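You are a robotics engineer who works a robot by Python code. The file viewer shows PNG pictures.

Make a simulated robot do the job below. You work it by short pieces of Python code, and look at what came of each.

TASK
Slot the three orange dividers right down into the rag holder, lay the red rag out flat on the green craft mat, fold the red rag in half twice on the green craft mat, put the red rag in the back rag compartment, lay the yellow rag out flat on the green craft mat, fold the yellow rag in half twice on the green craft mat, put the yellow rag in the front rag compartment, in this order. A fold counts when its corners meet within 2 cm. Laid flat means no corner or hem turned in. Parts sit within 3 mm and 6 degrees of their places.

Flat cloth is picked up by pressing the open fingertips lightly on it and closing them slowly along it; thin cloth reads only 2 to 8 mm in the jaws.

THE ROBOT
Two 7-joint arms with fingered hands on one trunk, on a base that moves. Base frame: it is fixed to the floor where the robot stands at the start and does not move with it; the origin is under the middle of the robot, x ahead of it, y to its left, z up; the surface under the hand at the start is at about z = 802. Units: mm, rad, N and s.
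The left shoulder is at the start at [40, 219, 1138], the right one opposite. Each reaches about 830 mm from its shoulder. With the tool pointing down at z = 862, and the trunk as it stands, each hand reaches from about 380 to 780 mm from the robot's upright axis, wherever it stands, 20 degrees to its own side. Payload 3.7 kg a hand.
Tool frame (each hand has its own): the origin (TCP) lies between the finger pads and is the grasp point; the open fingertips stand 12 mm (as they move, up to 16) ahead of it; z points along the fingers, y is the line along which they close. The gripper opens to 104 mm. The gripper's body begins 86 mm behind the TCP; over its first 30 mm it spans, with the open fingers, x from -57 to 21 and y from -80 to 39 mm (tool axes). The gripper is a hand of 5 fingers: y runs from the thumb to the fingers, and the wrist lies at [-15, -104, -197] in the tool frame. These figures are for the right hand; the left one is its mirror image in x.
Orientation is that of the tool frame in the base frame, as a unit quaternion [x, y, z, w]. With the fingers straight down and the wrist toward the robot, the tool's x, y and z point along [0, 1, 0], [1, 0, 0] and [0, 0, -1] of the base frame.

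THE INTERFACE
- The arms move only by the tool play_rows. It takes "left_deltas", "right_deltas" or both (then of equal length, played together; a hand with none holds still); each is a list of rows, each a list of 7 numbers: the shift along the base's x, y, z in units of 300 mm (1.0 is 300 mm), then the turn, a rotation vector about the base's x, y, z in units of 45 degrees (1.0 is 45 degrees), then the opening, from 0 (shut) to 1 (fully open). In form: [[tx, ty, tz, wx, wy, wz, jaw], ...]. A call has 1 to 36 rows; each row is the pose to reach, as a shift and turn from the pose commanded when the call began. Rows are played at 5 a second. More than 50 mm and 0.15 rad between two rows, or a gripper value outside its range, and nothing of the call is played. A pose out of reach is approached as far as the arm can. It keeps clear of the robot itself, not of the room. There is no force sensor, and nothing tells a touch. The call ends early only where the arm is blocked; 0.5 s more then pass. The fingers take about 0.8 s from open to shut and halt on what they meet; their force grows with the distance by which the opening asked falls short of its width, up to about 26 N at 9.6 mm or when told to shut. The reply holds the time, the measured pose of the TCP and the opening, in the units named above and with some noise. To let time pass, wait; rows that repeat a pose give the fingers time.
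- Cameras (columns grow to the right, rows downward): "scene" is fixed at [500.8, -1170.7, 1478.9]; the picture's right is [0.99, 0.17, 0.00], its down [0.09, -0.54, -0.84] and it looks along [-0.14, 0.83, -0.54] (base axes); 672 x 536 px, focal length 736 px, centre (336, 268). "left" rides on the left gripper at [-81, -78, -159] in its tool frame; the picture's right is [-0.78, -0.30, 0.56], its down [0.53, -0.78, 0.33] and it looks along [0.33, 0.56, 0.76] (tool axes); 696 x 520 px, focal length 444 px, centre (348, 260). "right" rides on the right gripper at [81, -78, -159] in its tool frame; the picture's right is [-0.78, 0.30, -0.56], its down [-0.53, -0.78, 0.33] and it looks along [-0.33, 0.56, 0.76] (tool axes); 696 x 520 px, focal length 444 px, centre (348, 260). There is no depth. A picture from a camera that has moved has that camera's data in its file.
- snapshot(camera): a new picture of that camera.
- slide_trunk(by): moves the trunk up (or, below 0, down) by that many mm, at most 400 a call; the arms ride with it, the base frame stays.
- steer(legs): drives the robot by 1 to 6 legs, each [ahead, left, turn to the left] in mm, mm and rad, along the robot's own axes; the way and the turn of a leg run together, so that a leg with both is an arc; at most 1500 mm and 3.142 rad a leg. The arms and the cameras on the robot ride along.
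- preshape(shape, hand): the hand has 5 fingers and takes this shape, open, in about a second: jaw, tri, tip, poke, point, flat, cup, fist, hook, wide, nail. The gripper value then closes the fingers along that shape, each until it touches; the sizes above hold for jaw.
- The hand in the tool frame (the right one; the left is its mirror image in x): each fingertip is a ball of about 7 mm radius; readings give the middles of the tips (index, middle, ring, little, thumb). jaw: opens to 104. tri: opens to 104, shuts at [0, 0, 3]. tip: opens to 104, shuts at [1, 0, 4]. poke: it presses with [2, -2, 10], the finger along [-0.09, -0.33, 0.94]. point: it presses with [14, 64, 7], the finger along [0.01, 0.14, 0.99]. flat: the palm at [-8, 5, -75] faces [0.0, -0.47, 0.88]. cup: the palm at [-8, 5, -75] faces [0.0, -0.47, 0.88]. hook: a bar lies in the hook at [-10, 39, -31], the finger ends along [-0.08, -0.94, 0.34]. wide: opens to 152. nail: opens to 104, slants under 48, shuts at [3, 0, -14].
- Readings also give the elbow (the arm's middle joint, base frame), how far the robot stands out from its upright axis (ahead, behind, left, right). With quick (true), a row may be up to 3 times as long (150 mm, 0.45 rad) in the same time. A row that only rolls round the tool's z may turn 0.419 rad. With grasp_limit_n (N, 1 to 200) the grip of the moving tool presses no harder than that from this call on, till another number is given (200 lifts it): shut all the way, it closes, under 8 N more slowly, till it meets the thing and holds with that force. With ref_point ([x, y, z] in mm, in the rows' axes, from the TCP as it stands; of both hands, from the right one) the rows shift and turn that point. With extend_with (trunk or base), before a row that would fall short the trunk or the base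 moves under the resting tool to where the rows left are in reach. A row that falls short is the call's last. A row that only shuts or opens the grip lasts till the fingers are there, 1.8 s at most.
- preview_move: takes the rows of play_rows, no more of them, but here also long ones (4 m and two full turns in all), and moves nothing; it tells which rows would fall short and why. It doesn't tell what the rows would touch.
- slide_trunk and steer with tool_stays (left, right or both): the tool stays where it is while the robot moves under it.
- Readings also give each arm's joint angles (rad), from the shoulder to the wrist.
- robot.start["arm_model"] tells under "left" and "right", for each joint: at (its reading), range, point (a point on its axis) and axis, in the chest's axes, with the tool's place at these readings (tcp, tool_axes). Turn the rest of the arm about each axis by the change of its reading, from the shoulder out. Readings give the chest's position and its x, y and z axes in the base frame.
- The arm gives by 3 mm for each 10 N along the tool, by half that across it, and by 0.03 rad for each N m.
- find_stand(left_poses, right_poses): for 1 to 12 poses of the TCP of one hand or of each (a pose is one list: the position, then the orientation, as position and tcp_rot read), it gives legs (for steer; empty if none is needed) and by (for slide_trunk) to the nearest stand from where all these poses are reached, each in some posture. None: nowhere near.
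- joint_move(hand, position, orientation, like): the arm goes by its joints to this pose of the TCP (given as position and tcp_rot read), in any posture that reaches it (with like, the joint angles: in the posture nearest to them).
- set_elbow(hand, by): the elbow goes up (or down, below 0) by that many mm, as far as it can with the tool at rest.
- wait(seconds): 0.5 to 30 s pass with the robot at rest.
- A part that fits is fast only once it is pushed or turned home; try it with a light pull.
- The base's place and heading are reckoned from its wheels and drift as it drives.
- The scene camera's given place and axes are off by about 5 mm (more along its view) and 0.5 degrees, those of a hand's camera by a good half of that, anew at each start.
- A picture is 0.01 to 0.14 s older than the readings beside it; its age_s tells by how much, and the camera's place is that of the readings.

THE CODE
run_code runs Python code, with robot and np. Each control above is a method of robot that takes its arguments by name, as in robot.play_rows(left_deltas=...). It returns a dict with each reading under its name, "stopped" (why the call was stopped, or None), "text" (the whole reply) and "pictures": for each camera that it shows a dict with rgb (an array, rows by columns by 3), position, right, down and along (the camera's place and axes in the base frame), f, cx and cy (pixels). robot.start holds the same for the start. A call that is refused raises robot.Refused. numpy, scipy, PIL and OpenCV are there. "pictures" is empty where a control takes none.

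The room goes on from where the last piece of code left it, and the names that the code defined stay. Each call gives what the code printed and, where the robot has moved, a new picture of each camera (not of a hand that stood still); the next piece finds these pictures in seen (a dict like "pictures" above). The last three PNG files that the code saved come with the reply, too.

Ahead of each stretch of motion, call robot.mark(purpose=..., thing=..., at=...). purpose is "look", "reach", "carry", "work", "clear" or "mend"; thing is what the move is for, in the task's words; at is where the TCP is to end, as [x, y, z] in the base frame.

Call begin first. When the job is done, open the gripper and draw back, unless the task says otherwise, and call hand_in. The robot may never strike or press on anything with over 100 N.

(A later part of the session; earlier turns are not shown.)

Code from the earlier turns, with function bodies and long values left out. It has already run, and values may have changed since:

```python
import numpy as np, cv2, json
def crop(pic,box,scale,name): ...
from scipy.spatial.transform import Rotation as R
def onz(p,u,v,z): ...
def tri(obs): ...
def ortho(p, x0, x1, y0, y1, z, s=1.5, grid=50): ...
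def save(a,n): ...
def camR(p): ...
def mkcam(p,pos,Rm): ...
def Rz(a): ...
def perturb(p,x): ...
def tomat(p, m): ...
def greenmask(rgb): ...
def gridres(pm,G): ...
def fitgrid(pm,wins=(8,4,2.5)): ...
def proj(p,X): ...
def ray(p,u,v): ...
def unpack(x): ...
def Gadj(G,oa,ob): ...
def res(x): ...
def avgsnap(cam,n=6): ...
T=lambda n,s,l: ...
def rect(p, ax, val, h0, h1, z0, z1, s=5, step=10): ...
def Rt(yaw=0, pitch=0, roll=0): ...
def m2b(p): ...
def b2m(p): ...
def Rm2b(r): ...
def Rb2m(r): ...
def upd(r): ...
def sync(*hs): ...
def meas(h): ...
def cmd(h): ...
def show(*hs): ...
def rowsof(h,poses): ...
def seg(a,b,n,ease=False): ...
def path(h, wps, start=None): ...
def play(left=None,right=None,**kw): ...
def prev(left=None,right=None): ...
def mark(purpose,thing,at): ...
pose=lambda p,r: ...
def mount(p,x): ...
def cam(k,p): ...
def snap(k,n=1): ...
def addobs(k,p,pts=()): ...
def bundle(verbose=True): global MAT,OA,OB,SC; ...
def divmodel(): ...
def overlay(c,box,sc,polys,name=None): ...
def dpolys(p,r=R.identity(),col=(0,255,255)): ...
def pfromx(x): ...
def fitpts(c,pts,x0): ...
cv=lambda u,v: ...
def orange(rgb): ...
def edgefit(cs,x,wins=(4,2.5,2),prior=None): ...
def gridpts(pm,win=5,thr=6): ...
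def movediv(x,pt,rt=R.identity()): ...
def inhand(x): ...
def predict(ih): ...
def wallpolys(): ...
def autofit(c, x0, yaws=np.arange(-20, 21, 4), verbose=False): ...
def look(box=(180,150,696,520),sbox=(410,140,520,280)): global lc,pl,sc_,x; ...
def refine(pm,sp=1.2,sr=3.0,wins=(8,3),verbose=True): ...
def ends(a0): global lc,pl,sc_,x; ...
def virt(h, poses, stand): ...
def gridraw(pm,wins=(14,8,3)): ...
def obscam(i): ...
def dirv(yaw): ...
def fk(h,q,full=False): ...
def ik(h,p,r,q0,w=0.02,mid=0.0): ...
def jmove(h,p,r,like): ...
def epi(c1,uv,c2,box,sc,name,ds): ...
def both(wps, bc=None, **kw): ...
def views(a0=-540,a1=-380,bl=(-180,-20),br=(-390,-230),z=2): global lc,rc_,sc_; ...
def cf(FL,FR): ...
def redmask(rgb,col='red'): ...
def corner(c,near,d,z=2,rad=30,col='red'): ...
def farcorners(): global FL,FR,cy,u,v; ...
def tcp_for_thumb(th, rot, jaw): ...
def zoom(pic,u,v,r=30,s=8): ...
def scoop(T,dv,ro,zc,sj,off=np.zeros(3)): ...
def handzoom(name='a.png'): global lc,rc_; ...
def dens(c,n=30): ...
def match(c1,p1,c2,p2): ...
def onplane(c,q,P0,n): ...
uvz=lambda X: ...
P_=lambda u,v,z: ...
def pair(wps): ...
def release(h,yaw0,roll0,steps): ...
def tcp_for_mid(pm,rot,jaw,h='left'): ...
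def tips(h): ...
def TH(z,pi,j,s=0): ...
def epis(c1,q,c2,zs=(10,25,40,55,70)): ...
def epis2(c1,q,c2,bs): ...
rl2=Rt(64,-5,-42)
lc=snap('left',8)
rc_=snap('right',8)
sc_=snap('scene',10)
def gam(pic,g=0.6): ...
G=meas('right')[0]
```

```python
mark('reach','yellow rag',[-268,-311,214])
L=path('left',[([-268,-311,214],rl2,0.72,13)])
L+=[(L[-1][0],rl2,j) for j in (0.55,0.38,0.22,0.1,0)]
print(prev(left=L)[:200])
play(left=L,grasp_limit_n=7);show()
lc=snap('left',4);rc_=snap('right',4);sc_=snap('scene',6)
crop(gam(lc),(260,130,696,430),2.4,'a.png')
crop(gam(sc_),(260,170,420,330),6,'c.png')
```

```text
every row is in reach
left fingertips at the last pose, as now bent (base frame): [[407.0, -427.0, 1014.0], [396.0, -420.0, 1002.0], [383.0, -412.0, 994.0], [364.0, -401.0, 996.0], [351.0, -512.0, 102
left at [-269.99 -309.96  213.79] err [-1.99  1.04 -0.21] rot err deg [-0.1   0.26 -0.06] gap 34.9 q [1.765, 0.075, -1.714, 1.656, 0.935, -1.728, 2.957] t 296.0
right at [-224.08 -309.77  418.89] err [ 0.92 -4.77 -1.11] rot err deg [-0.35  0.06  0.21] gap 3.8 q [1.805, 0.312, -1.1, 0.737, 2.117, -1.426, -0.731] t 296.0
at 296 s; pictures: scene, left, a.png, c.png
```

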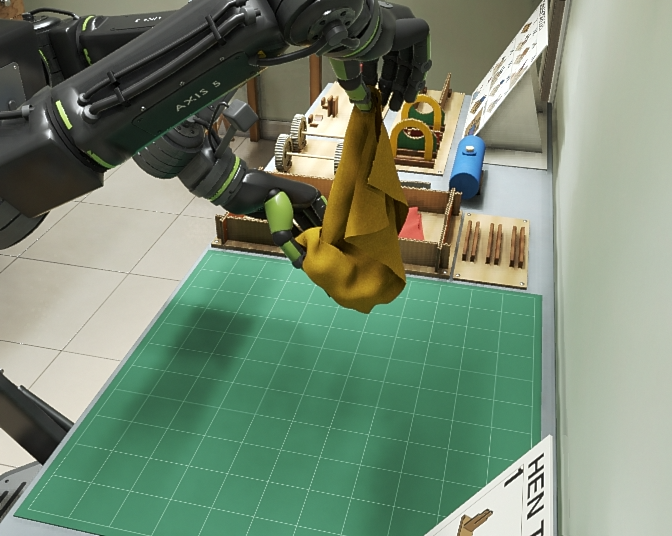

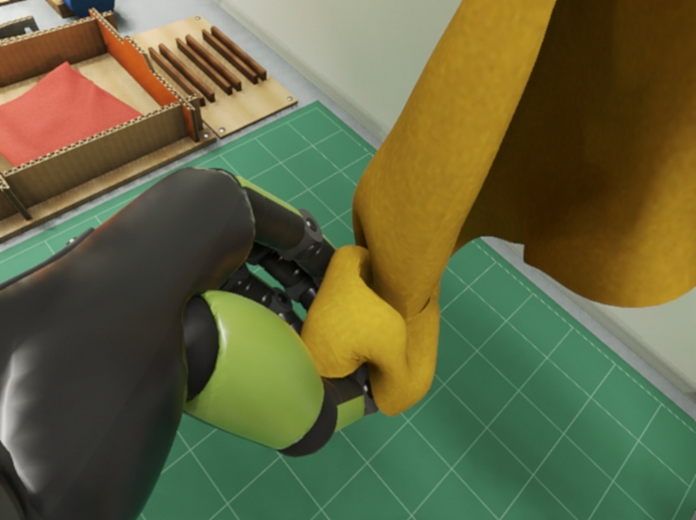

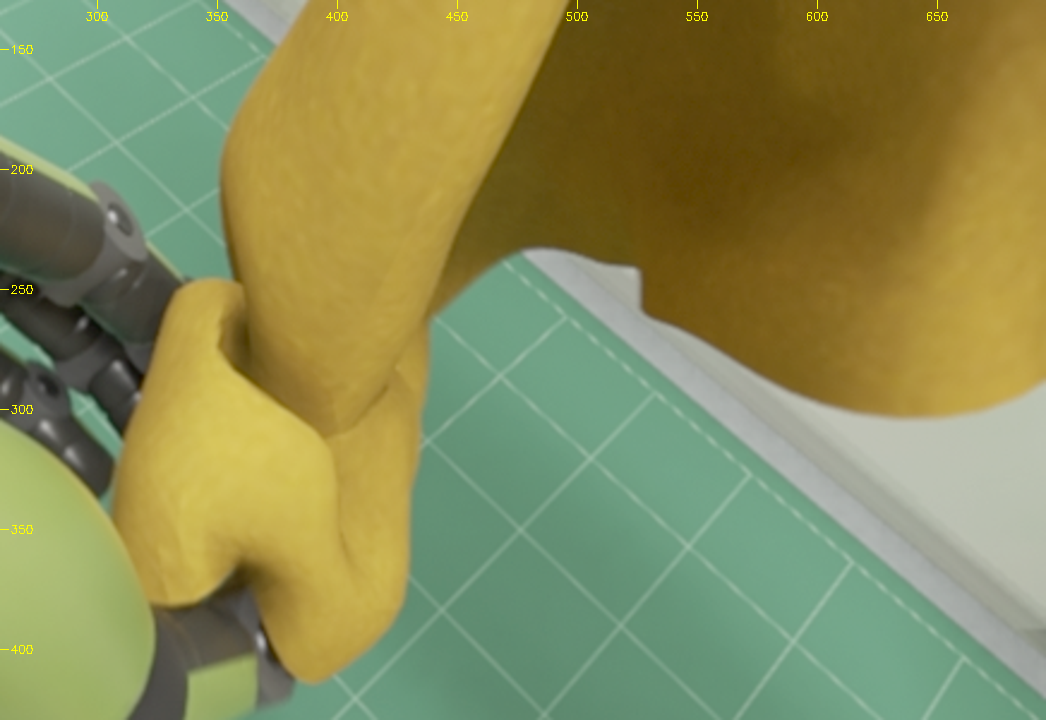

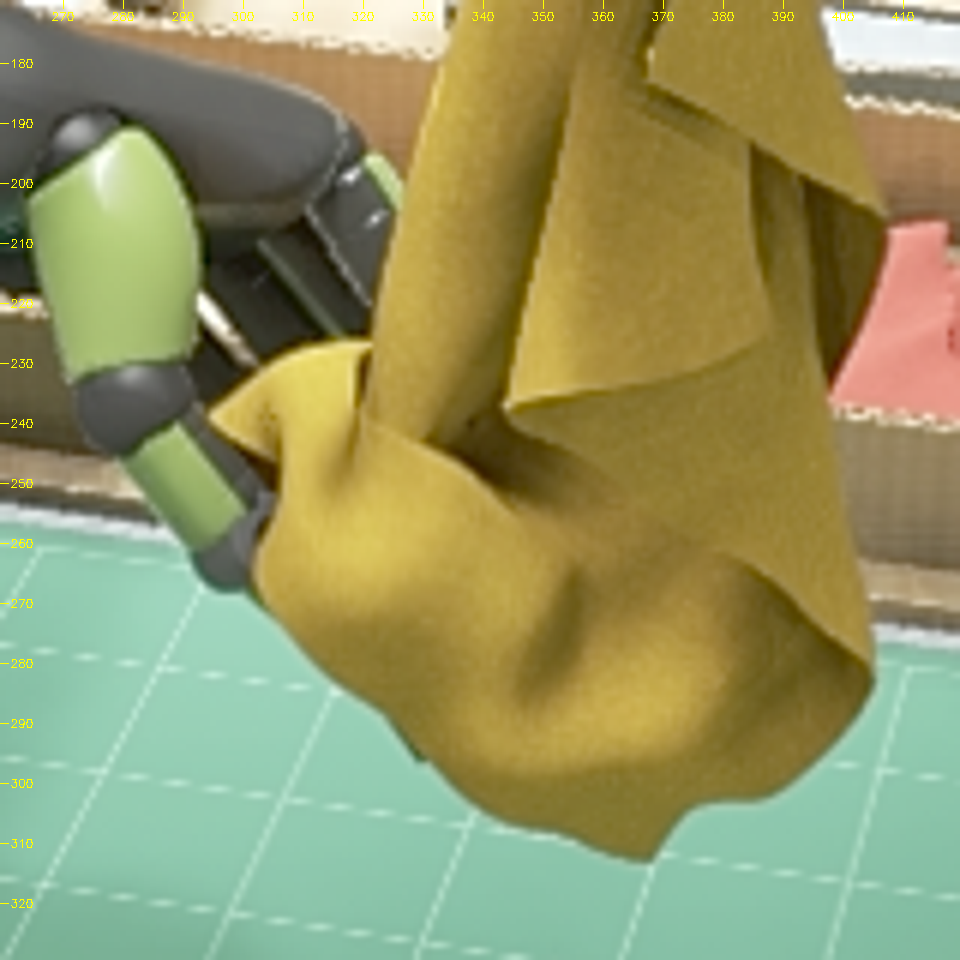

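```python
r=robot.snapshot(camera='left');print([k for k in r.keys()]);print(r['text'][:900])
```

```text
['stopped', 'text', 'taken', 'pictures']
taken
at 299 s; pictures: none, as the robot has not moved
```

```python
lc=snap('left',4);rc_=snap('right',4);sc_=snap('scene',6)
crop(gam(lc),(200,130,560,460),2.6,'a.png')
crop(gam(rc_),(20,310,390,520),2.8,'b.png')
crop(gam(sc_),(260,170,420,330),6,'c.png')
print(np.round(proj(lc,tips('left'))));print(np.round(proj(sc_,tips('left'))));print(tips('left'))
```

```text
[[357. 295.]
 [326. 307.]
 [297. 326.]
 [257. 334.]
 [377. 384.]]
[[338. 262.]
 [331. 265.]
 [320. 267.]
 [309. 263.]
 [312. 274.]]
[[-255.1 -294.   213.2]
 [-265.6 -286.2  202.2]
 [-279.7 -282.9  194.8]
 [-295.7 -273.1  192.4]
 [-276.9 -328.6  214.3]]
at 300 s; pictures: a.png, b.png, c.png
```

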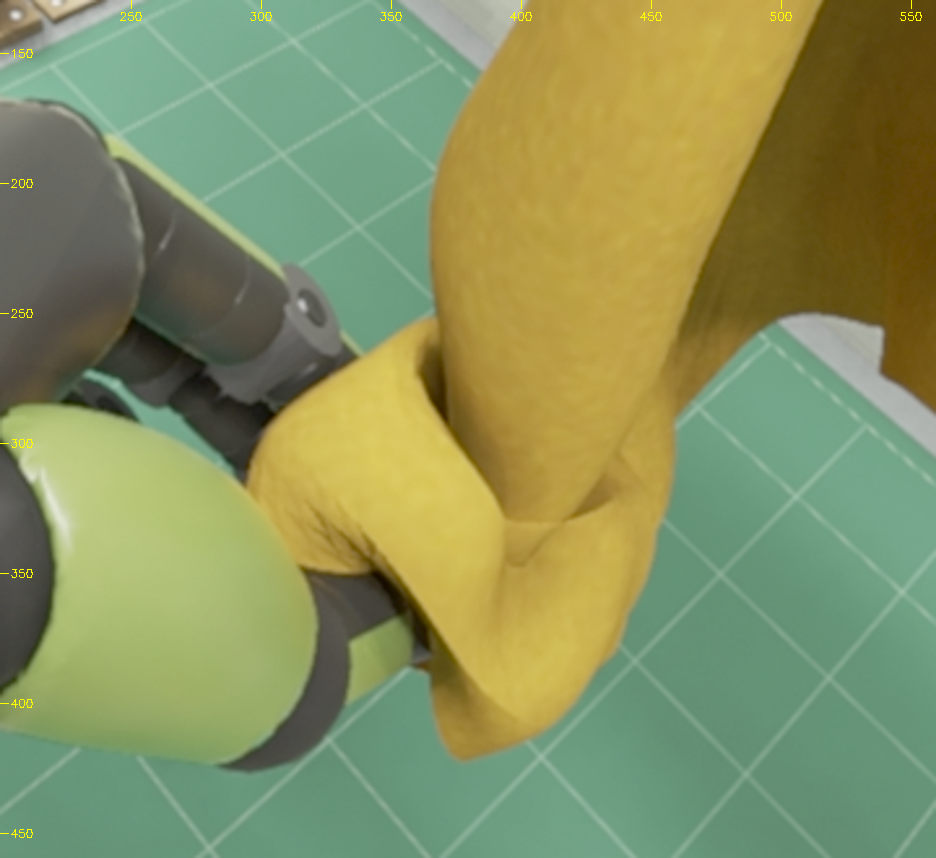

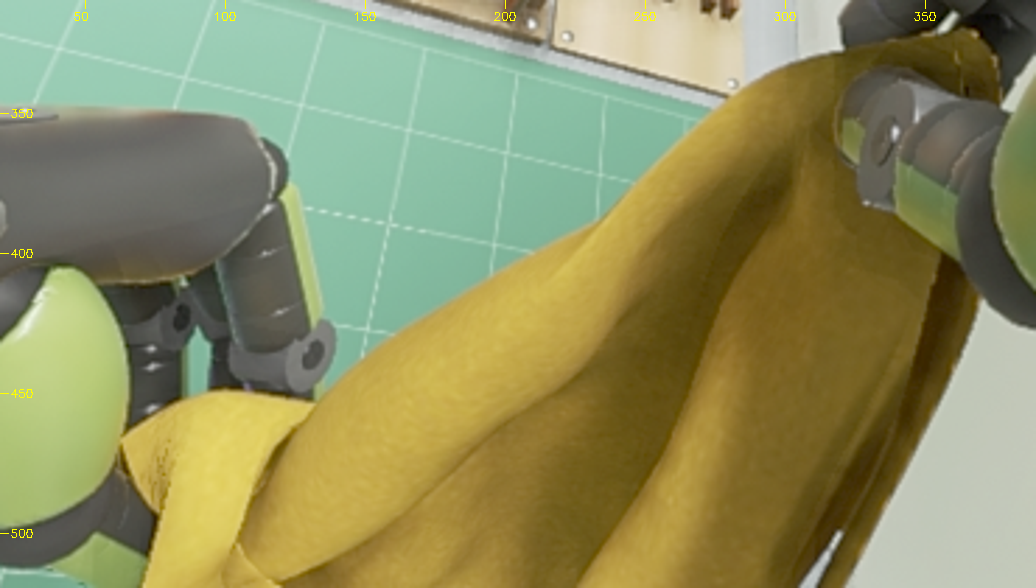

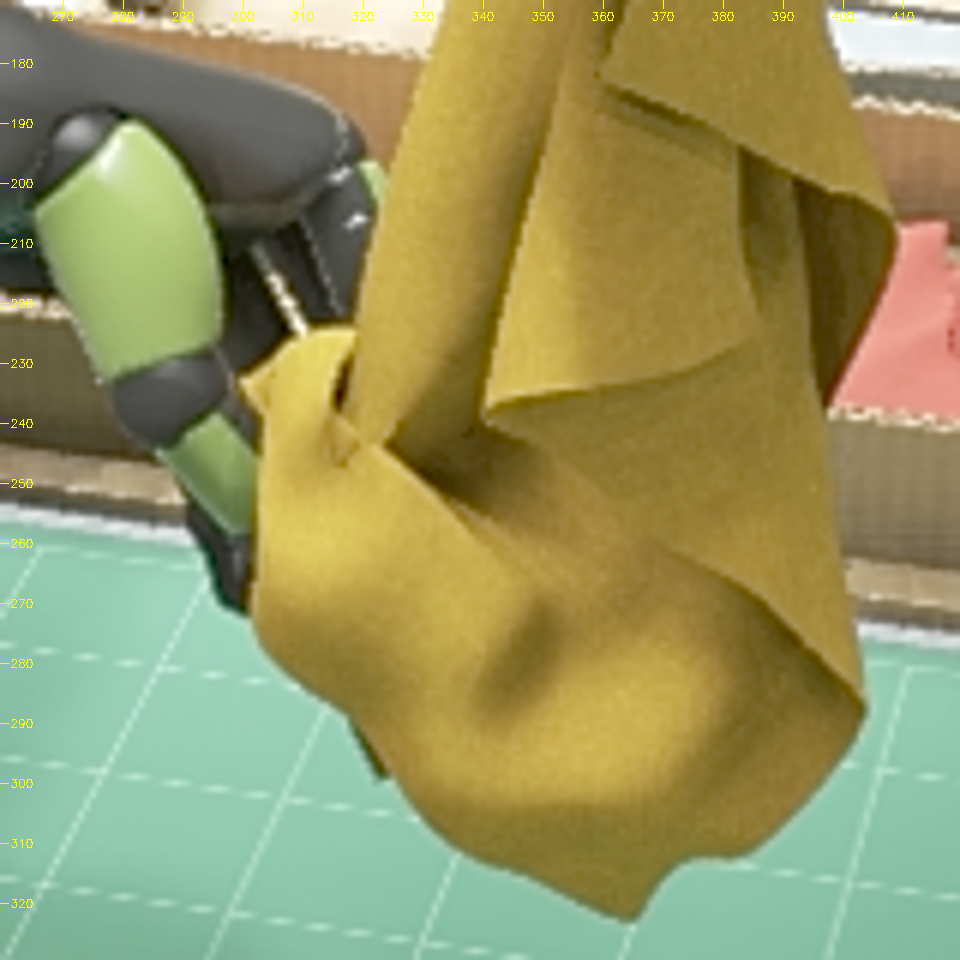

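```python
mark('work','yellow rag',[-282,-292,162])
L=path('left',[([-282,-292,162],rl2,0,14)])
print(prev(left=L)[:60])
play(left=L);show()
lc=snap('left',4);rc_=snap('right',4);sc_=snap('scene',6)
crop(gam(lc),(200,60,696,460),2,'a.png')
crop(gam(rc_),(20,310,390,520),2.8,'b.png')
crop(gam(sc_),(240,150,440,360),4.8,'c.png')
```

```text
every row is in reach
left fingertips at the last pose, as n
left at [-282.84 -292.16  163.59] err [-0.84 -0.16  1.59] rot err deg [-0.21  0.28 -0.1 ] gap 1.3 q [1.641, 0.136, -1.726, 1.761, 0.81, -1.763, 3.012] t 301.1
right at [-224.52 -309.3   416.69] err [ 0.48 -4.3  -3.31] rot err deg [-0.35  0.06  0.21] gap 3.9 q [1.812, 0.305, -1.1, 0.721, 2.119, -1.433, -0.733] t 301.1
at 302 s; pictures: scene, left, a.png, b.png, c.png
```

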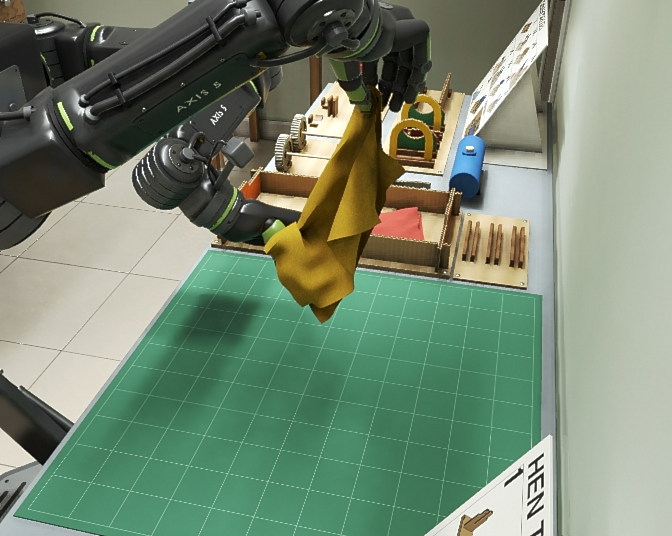

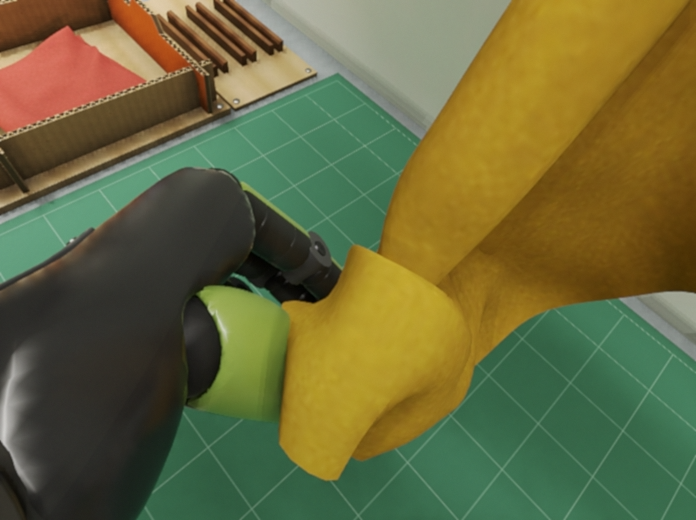

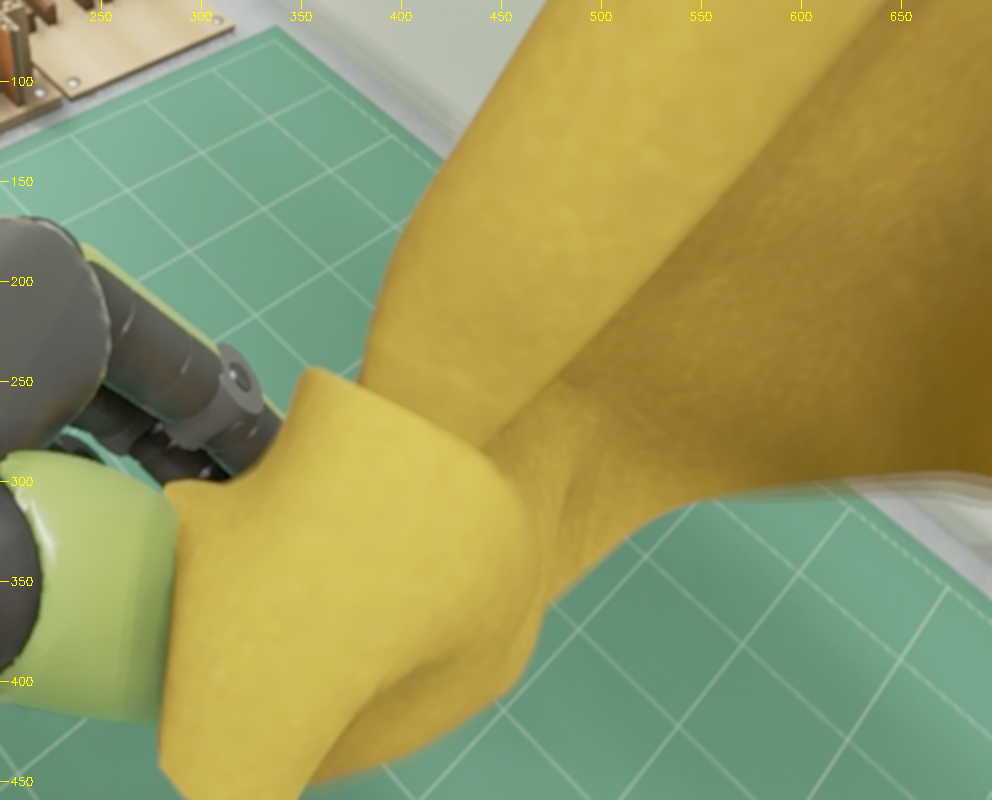

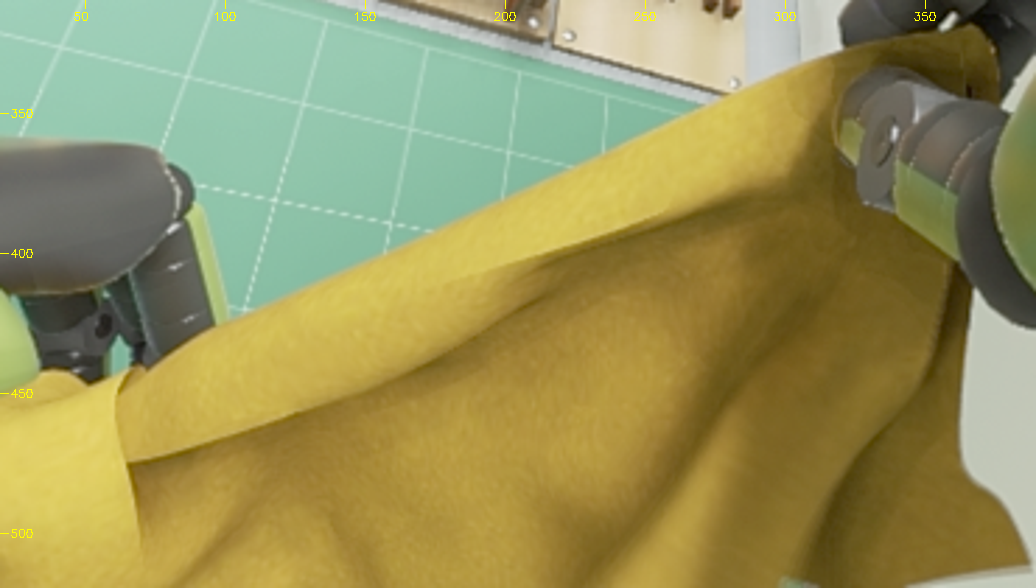

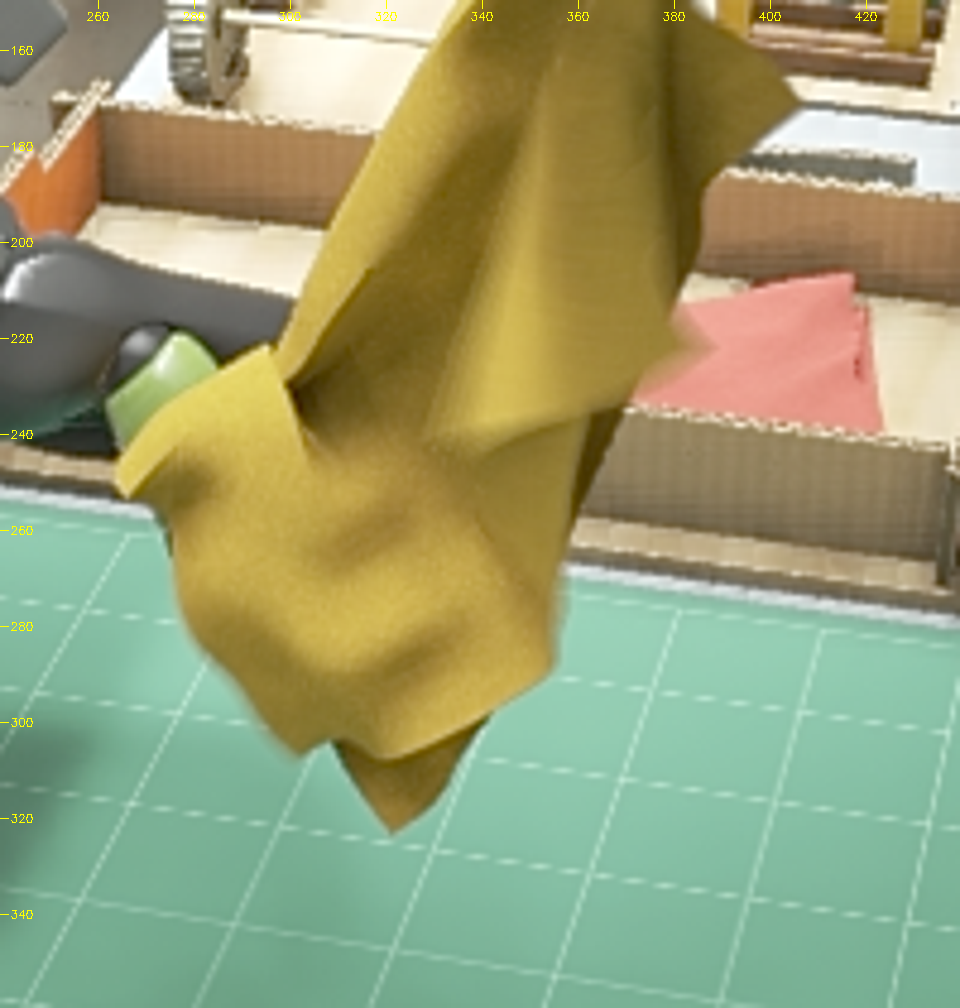

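```python
lc=snap('left',6);rc_=snap('right',6);sc_=snap('scene',8)
crop(gam(lc,0.8),(200,0,696,500),2,'a.png')
crop(gam(rc_),(0,310,420,520),2.5,'b.png')
crop(gam(sc_),(240,80,440,340),4,'c.png')
print(np.round(proj(lc,tips('left'))));print(np.round(proj(sc_,tips('left'))));print(tips('left'))
```

```text
[[373. 326.]
 [343. 347.]
 [313. 372.]
 [268. 382.]
 [372. 358.]]
[[324. 291.]
 [314. 295.]
 [303. 298.]
 [292. 293.]
 [314. 295.]]
[[-273.3 -288.5  164.1]
 [-286.3 -285.   153. ]
 [-301.4 -283.4  145.1]
 [-318.9 -273.6  143.2]
 [-283.6 -298.5  163.5]]
at 303 s; pictures: a.png, b.png, c.png
```

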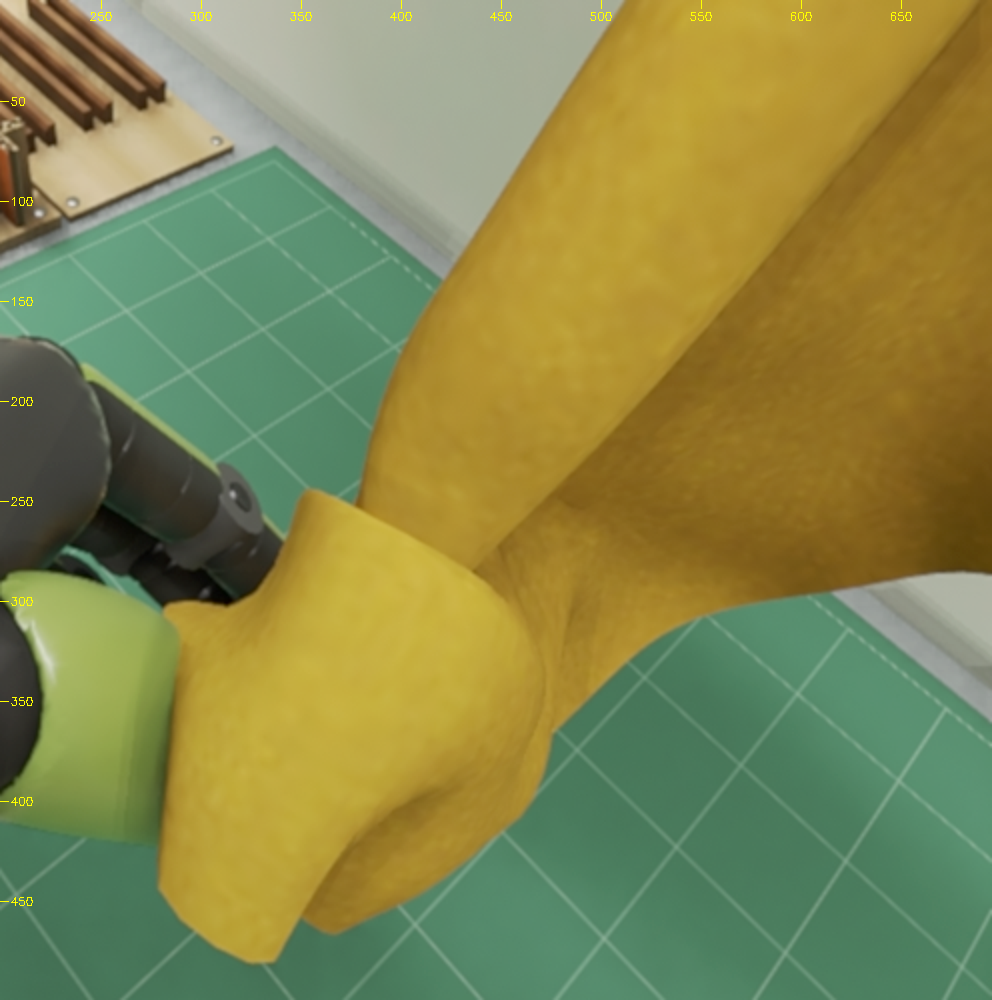

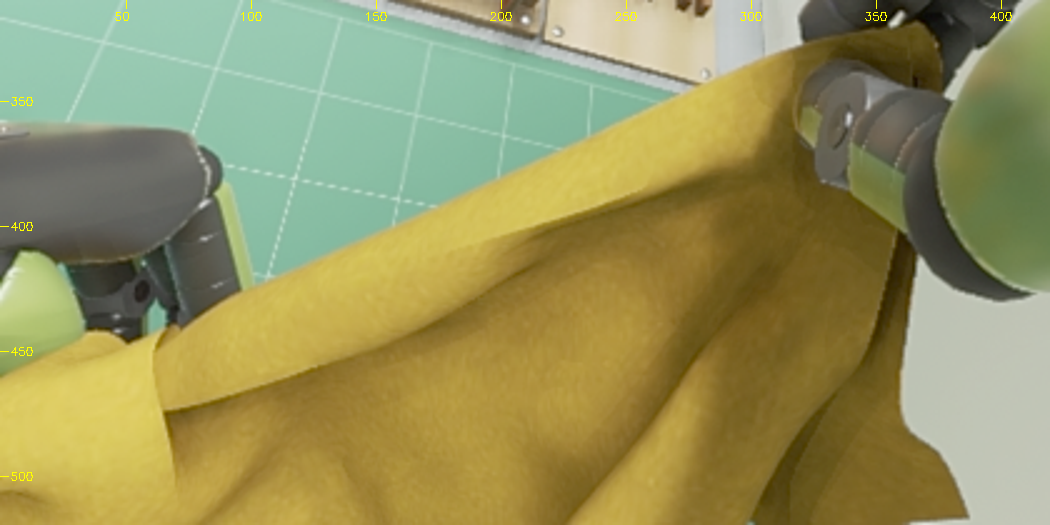

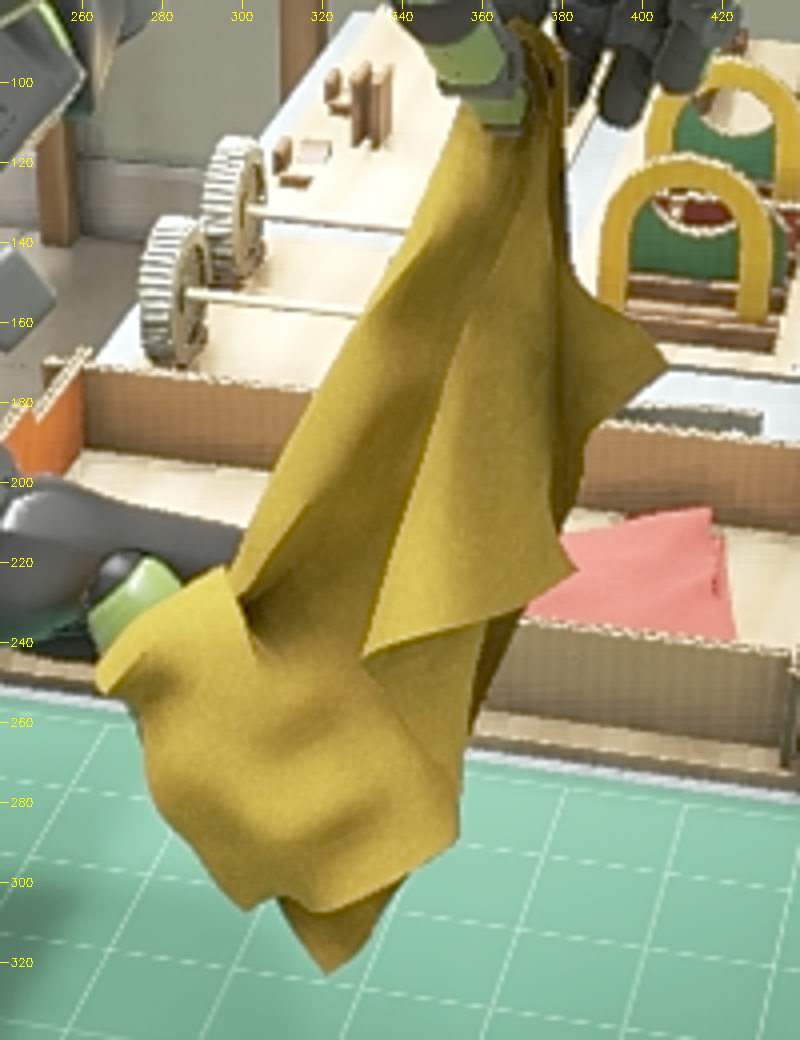

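```python
print(np.round(sc_['position']))
from scipy.spatial.transform import Slerp
pL0,rL0=cmd('left');pR0,rR0=cmd('right')
pR1=np.array([-232,-385,345.]);d1=np.array([-0.55,0.835,0])*236
rR1=Rt(33,15,8);rL1=Rt(33,8,-8)
d0=pL0-pR0
n=14;L=[];Rr=[]
for i in range(1,n+1):
    t=i/n; t=t*t*(3-2*t)*0.5+t*0.5
    u0,u1=d0/np.linalg.norm(d0),d1/np.linalg.norm(d1);om=np.arccos(u0@u1)
    u=(np.sin((1-t)*om)*u0+np.sin(t*om)*u1)/np.sin(om)
    rad=np.linalg.norm(d1)+(np.linalg.norm(d0)-np.linalg.norm(d1))*(1-t)**3
    pr=pR0+(pR1-pR0)*t
    L.append((pr+u*rad,Slerp([0,1],R.concatenate([rL0,rL1]))(t),0));Rr.append((pr,Slerp([0,1],R.concatenate([rR0,rR1]))(t),0))
print(np.round([l[0] for l in L]))
print(prev(left=L,right=Rr)[:600])
```

```text
[  -90. -1002.   678.]
[[-290. -282.  165.]
 [-299. -270.  170.]
 [-310. -257.  177.]
 [-321. -243.  187.]
 [-331. -230.  199.]
 [-341. -217.  213.]
 [-349. -206.  229.]
 [-355. -197.  247.]
 [-360. -190.  266.]
 [-363. -186.  285.]
 [-364. -185.  303.]
 [-364. -185.  320.]
 [-363. -186.  334.]
 [-362. -188.  345.]]
every row is in reach
left fingertips at the last pose, as now bent (base frame): [[301.0, -339.0, 1146.0], [292.0, -324.0, 1145.0], [279.0, -312.0, 1145.0], [271.0, -297.0, 1155.0], [287.0, -340.0, 1146.0]]
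right fingertips at the last pose, as now bent (base frame): [[411.0, -534.0, 1148.0], [418.0, -550.0, 1146.0], [423.0, -566.0, 1145.0], [430.0, -581.0, 1156.0], [402.0, -546.0, 1147.0]]
at 303 s; pictures: scene
```

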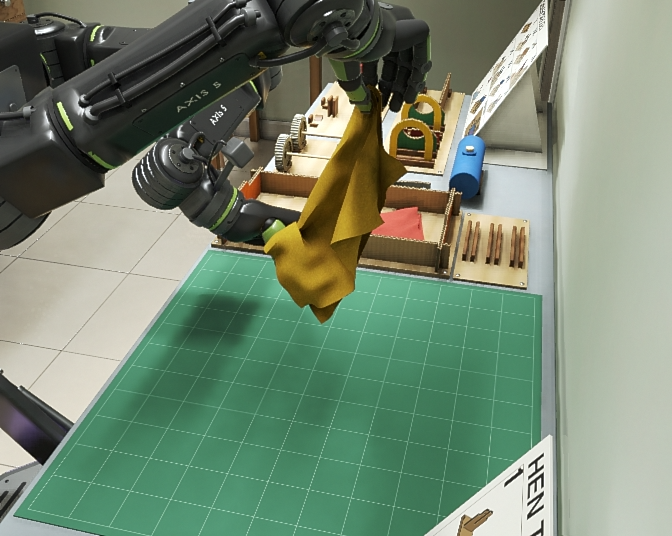

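```python
mark('work','yellow rag',L[-1][0])
play(left=L,right=Rr,grasp_limit_n=9);show()
```

```text
left at [-363.31 -187.1   344.99] err [-1.51  0.84 -0.01] rot err deg [ 0.02  0.16 -0.  ] gap 0.0 q [2.238, 0.417, -1.667, 1.932, 1.443, -1.778, 2.028] t 306.6
right at [-232.85 -386.43  343.29] err [-0.85 -1.43 -1.71] rot err deg [-0.21 -0.09  0.23] gap 3.8 q [1.773, 0.75, -1.332, 1.508, 1.639, -1.038, 0.243] t 306.6
at 307 s; pictures: scene, right, left
```

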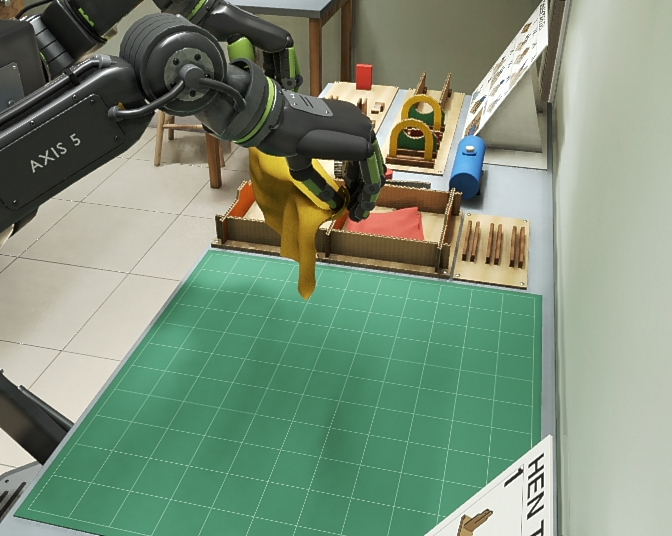

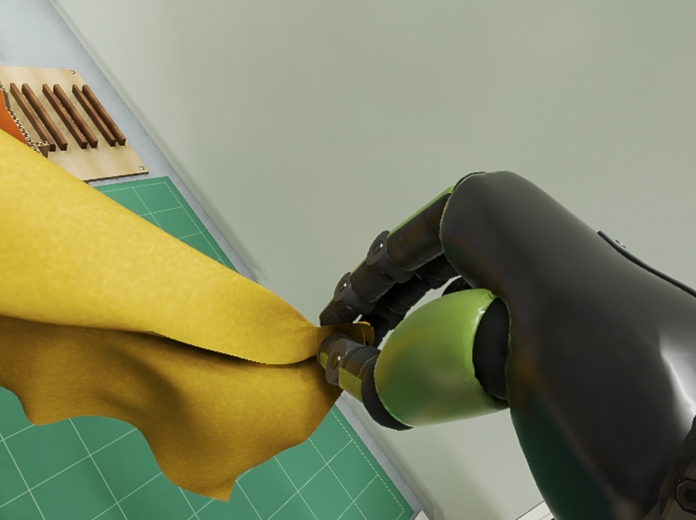

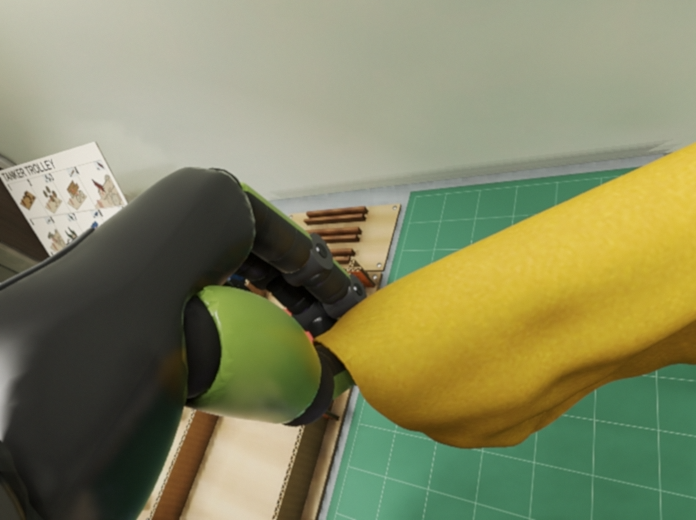

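```python
lc=snap('left',6);rc_=snap('right',6);sc_=snap('scene',8)
crop(gam(lc,0.8),(200,100,696,520),2,'a.png')
crop(gam(rc_,0.8),(0,100,496,520),2,'b.png')
crop(gam(sc_),(200,90,440,350),4,'c.png')
```

```text
at 307 s; pictures: a.png, b.png, c.png
```

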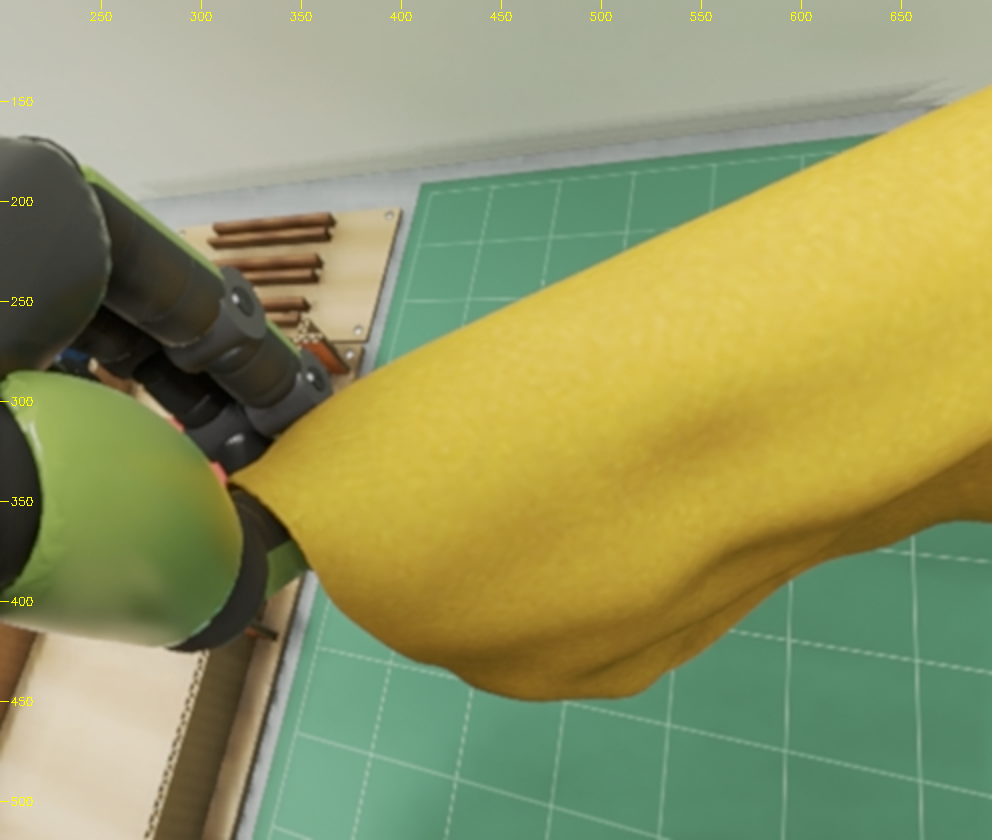

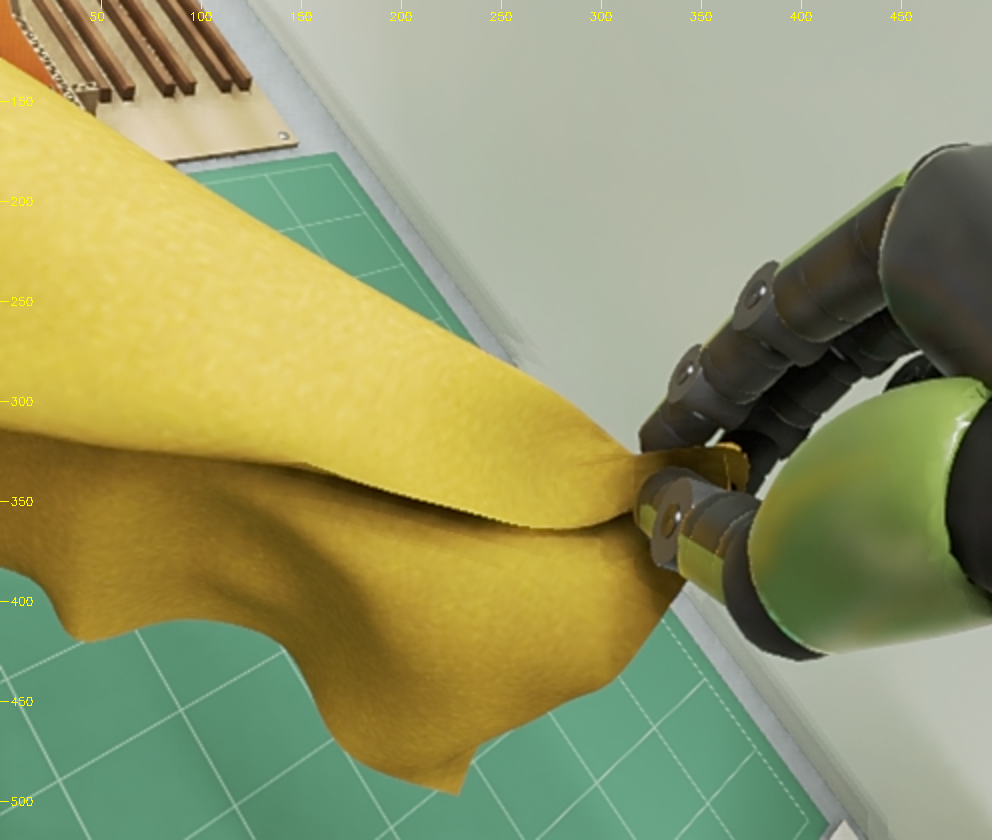

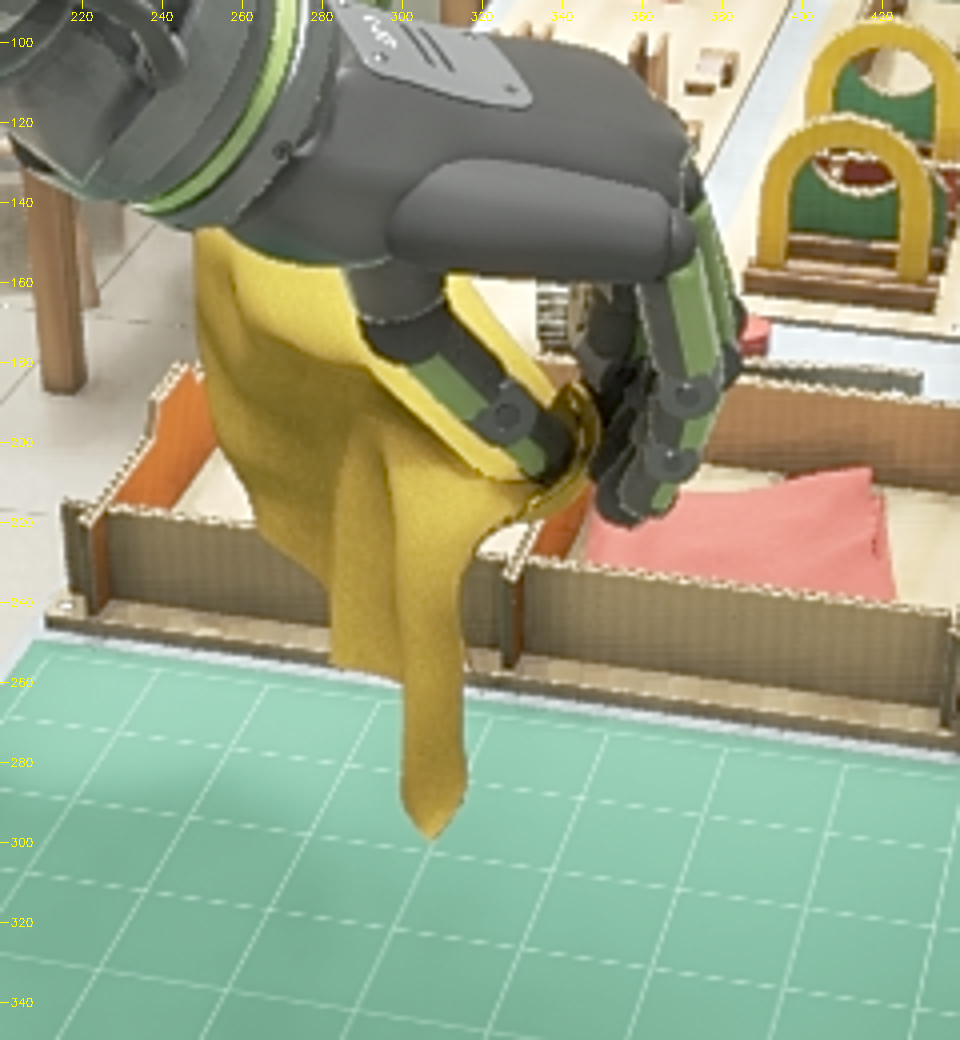

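```python
A=tri([(sc_,307.5,299),(rc_,229,497)]);B=tri([(sc_,283,255),(rc_,38,419)])
print(A,B)
GL,GR=meas('left')[0],meas('right')[0]
for P in (A[0],B[0]): print(np.linalg.norm(P-GL).round(),np.linalg.norm(P-GR).round(),proj(lc,P))
print(np.linalg.norm(A[0]-B[0]))
print(tips('left'),proj(lc,tips('left')).round())
crop(gam(lc,0.7),(280,270,420,420),7,'a.png')
crop(gam(rc_,0.6),(280,290,400,400),8,'b.png')
crop(gam(sc_,0.5),(235,135,365,305),6,'c.png')
```

```text
(array([-260.6, -406.1,  236. ]), [0.0, 0.0]) (array([-313.6, -319.8,  228.9]), [0.1, 0.1])
265.0 113.0 [969.76 251.2 ]
183.0 155.0 [718.09 354.94]
101.52388881440665
[[-354.2 -189.6  342.8]
 [-364.6 -175.3  341.4]
 [-377.5 -164.   341.6]
 [-386.5 -149.3  350.8]
 [-368.3 -190.7  341.7]] [[368. 322.]
 [336. 343.]
 [306. 368.]
 [262. 377.]
 [363. 354.]]
at 307 s; pictures: a.png, b.png, c.png
```

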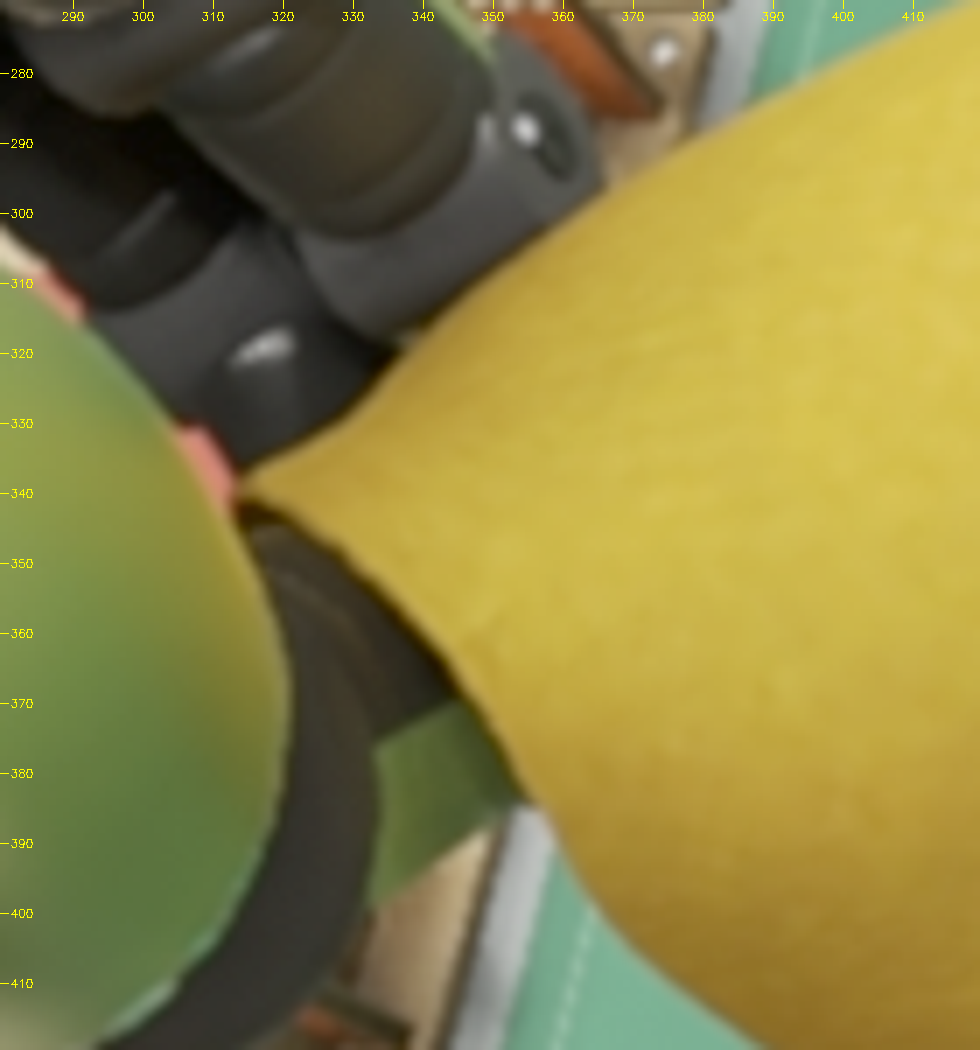

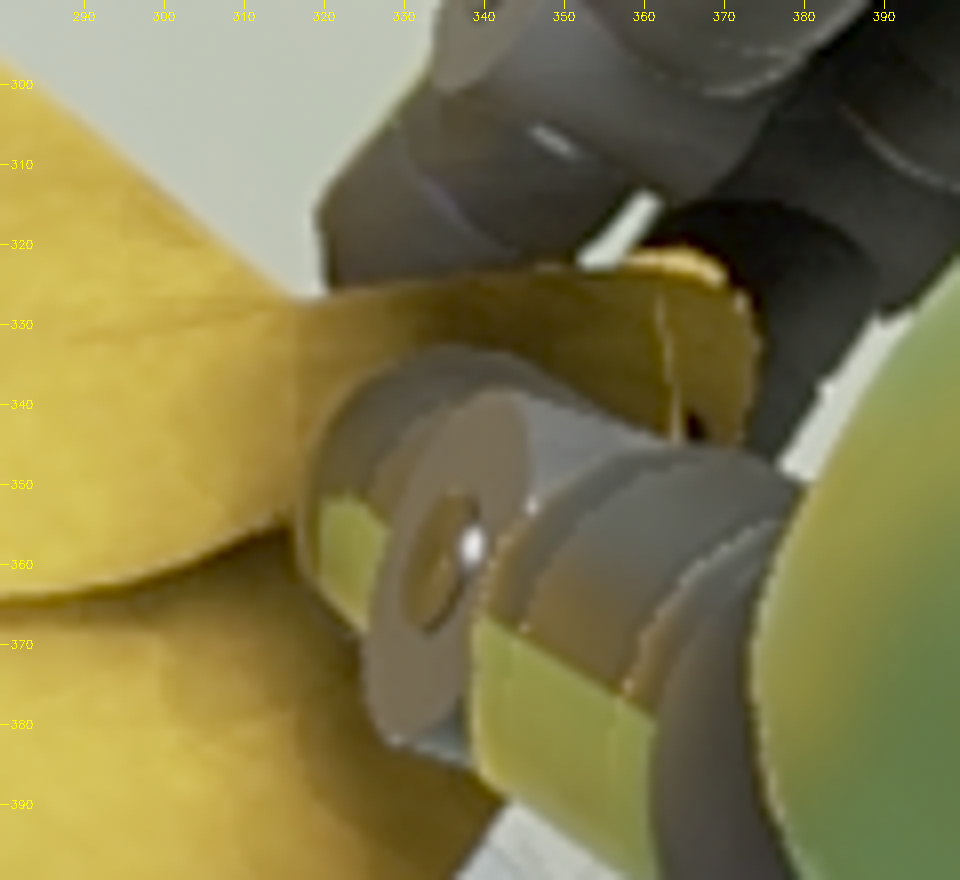

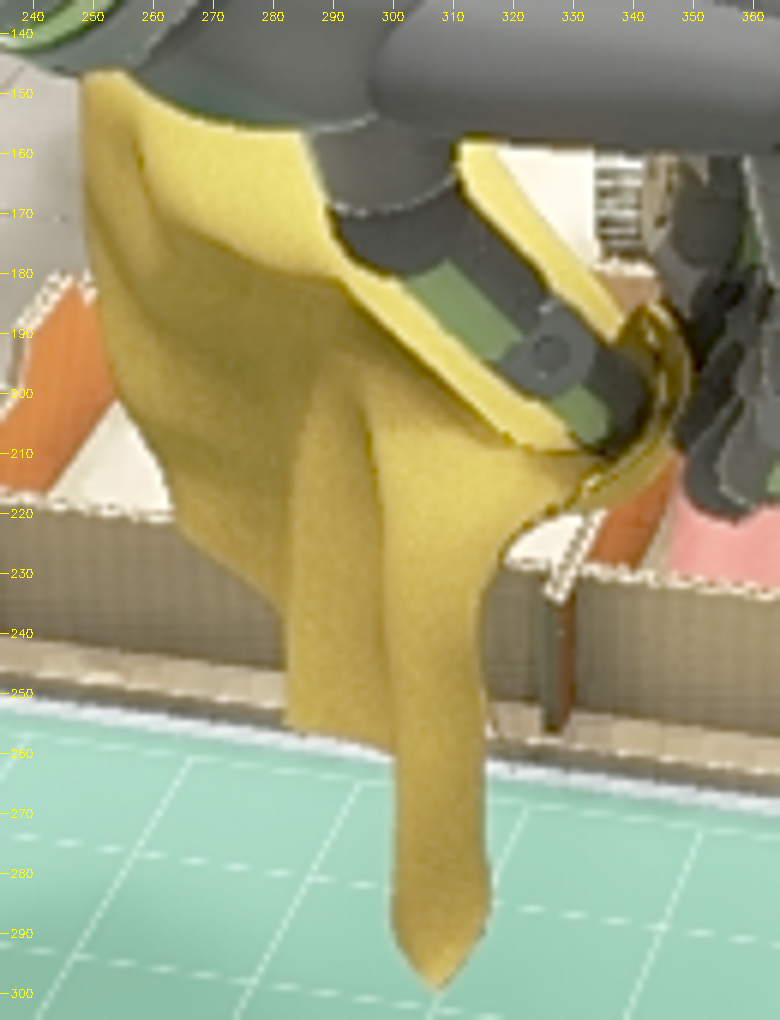

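```python
pL,rL=cmd('left');pR,rR=cmd('right')
out=np.array([-0.55,0.835,0])
rl3=Rt(10,5,-45)
L=[(pL,rL,0.15),(pL+out*6,rL,0.3),(pL+out*25+[0,0,3],rL,0.35),(pL+out*50+[0,0,0],Rt(30,8,-13),0.35)]
L+=path('left',[([-365,-130,290],Rt(20,6,-28),0.35,24),([-325,-165,195],rl3,0.35,22)],L[-1])
rr3=Rt(15,20,15)
Rr=[(pR,rR,0)]*3+seg((pR,rR,0),(np.array([-280,-318,442.]),rr3,0),10,True)
print(len(L),len(Rr));print(prev(left=L,right=Rr)[:400])
```

```text
12 13
every row is in reach
left fingertips at the last pose, as now bent (base frame): [[336.0, -323.0, 1000.0], [335.0, -310.0, 989.0], [329.0, -297.0, 979.0], [329.0, -277.0, 977.0], [324.0, -318.0, 996.0]]
right fingertips at the last pose, as now bent (base frame): [[371.0, -465.0, 1246.0], [373.0, -482.0, 1243.0], [374.0, -499.0, 1239.0], [376.0, -516.0, 1248.0], [359.0, -474.0, 1243.0]]
at 307 s; pictures: scene
```

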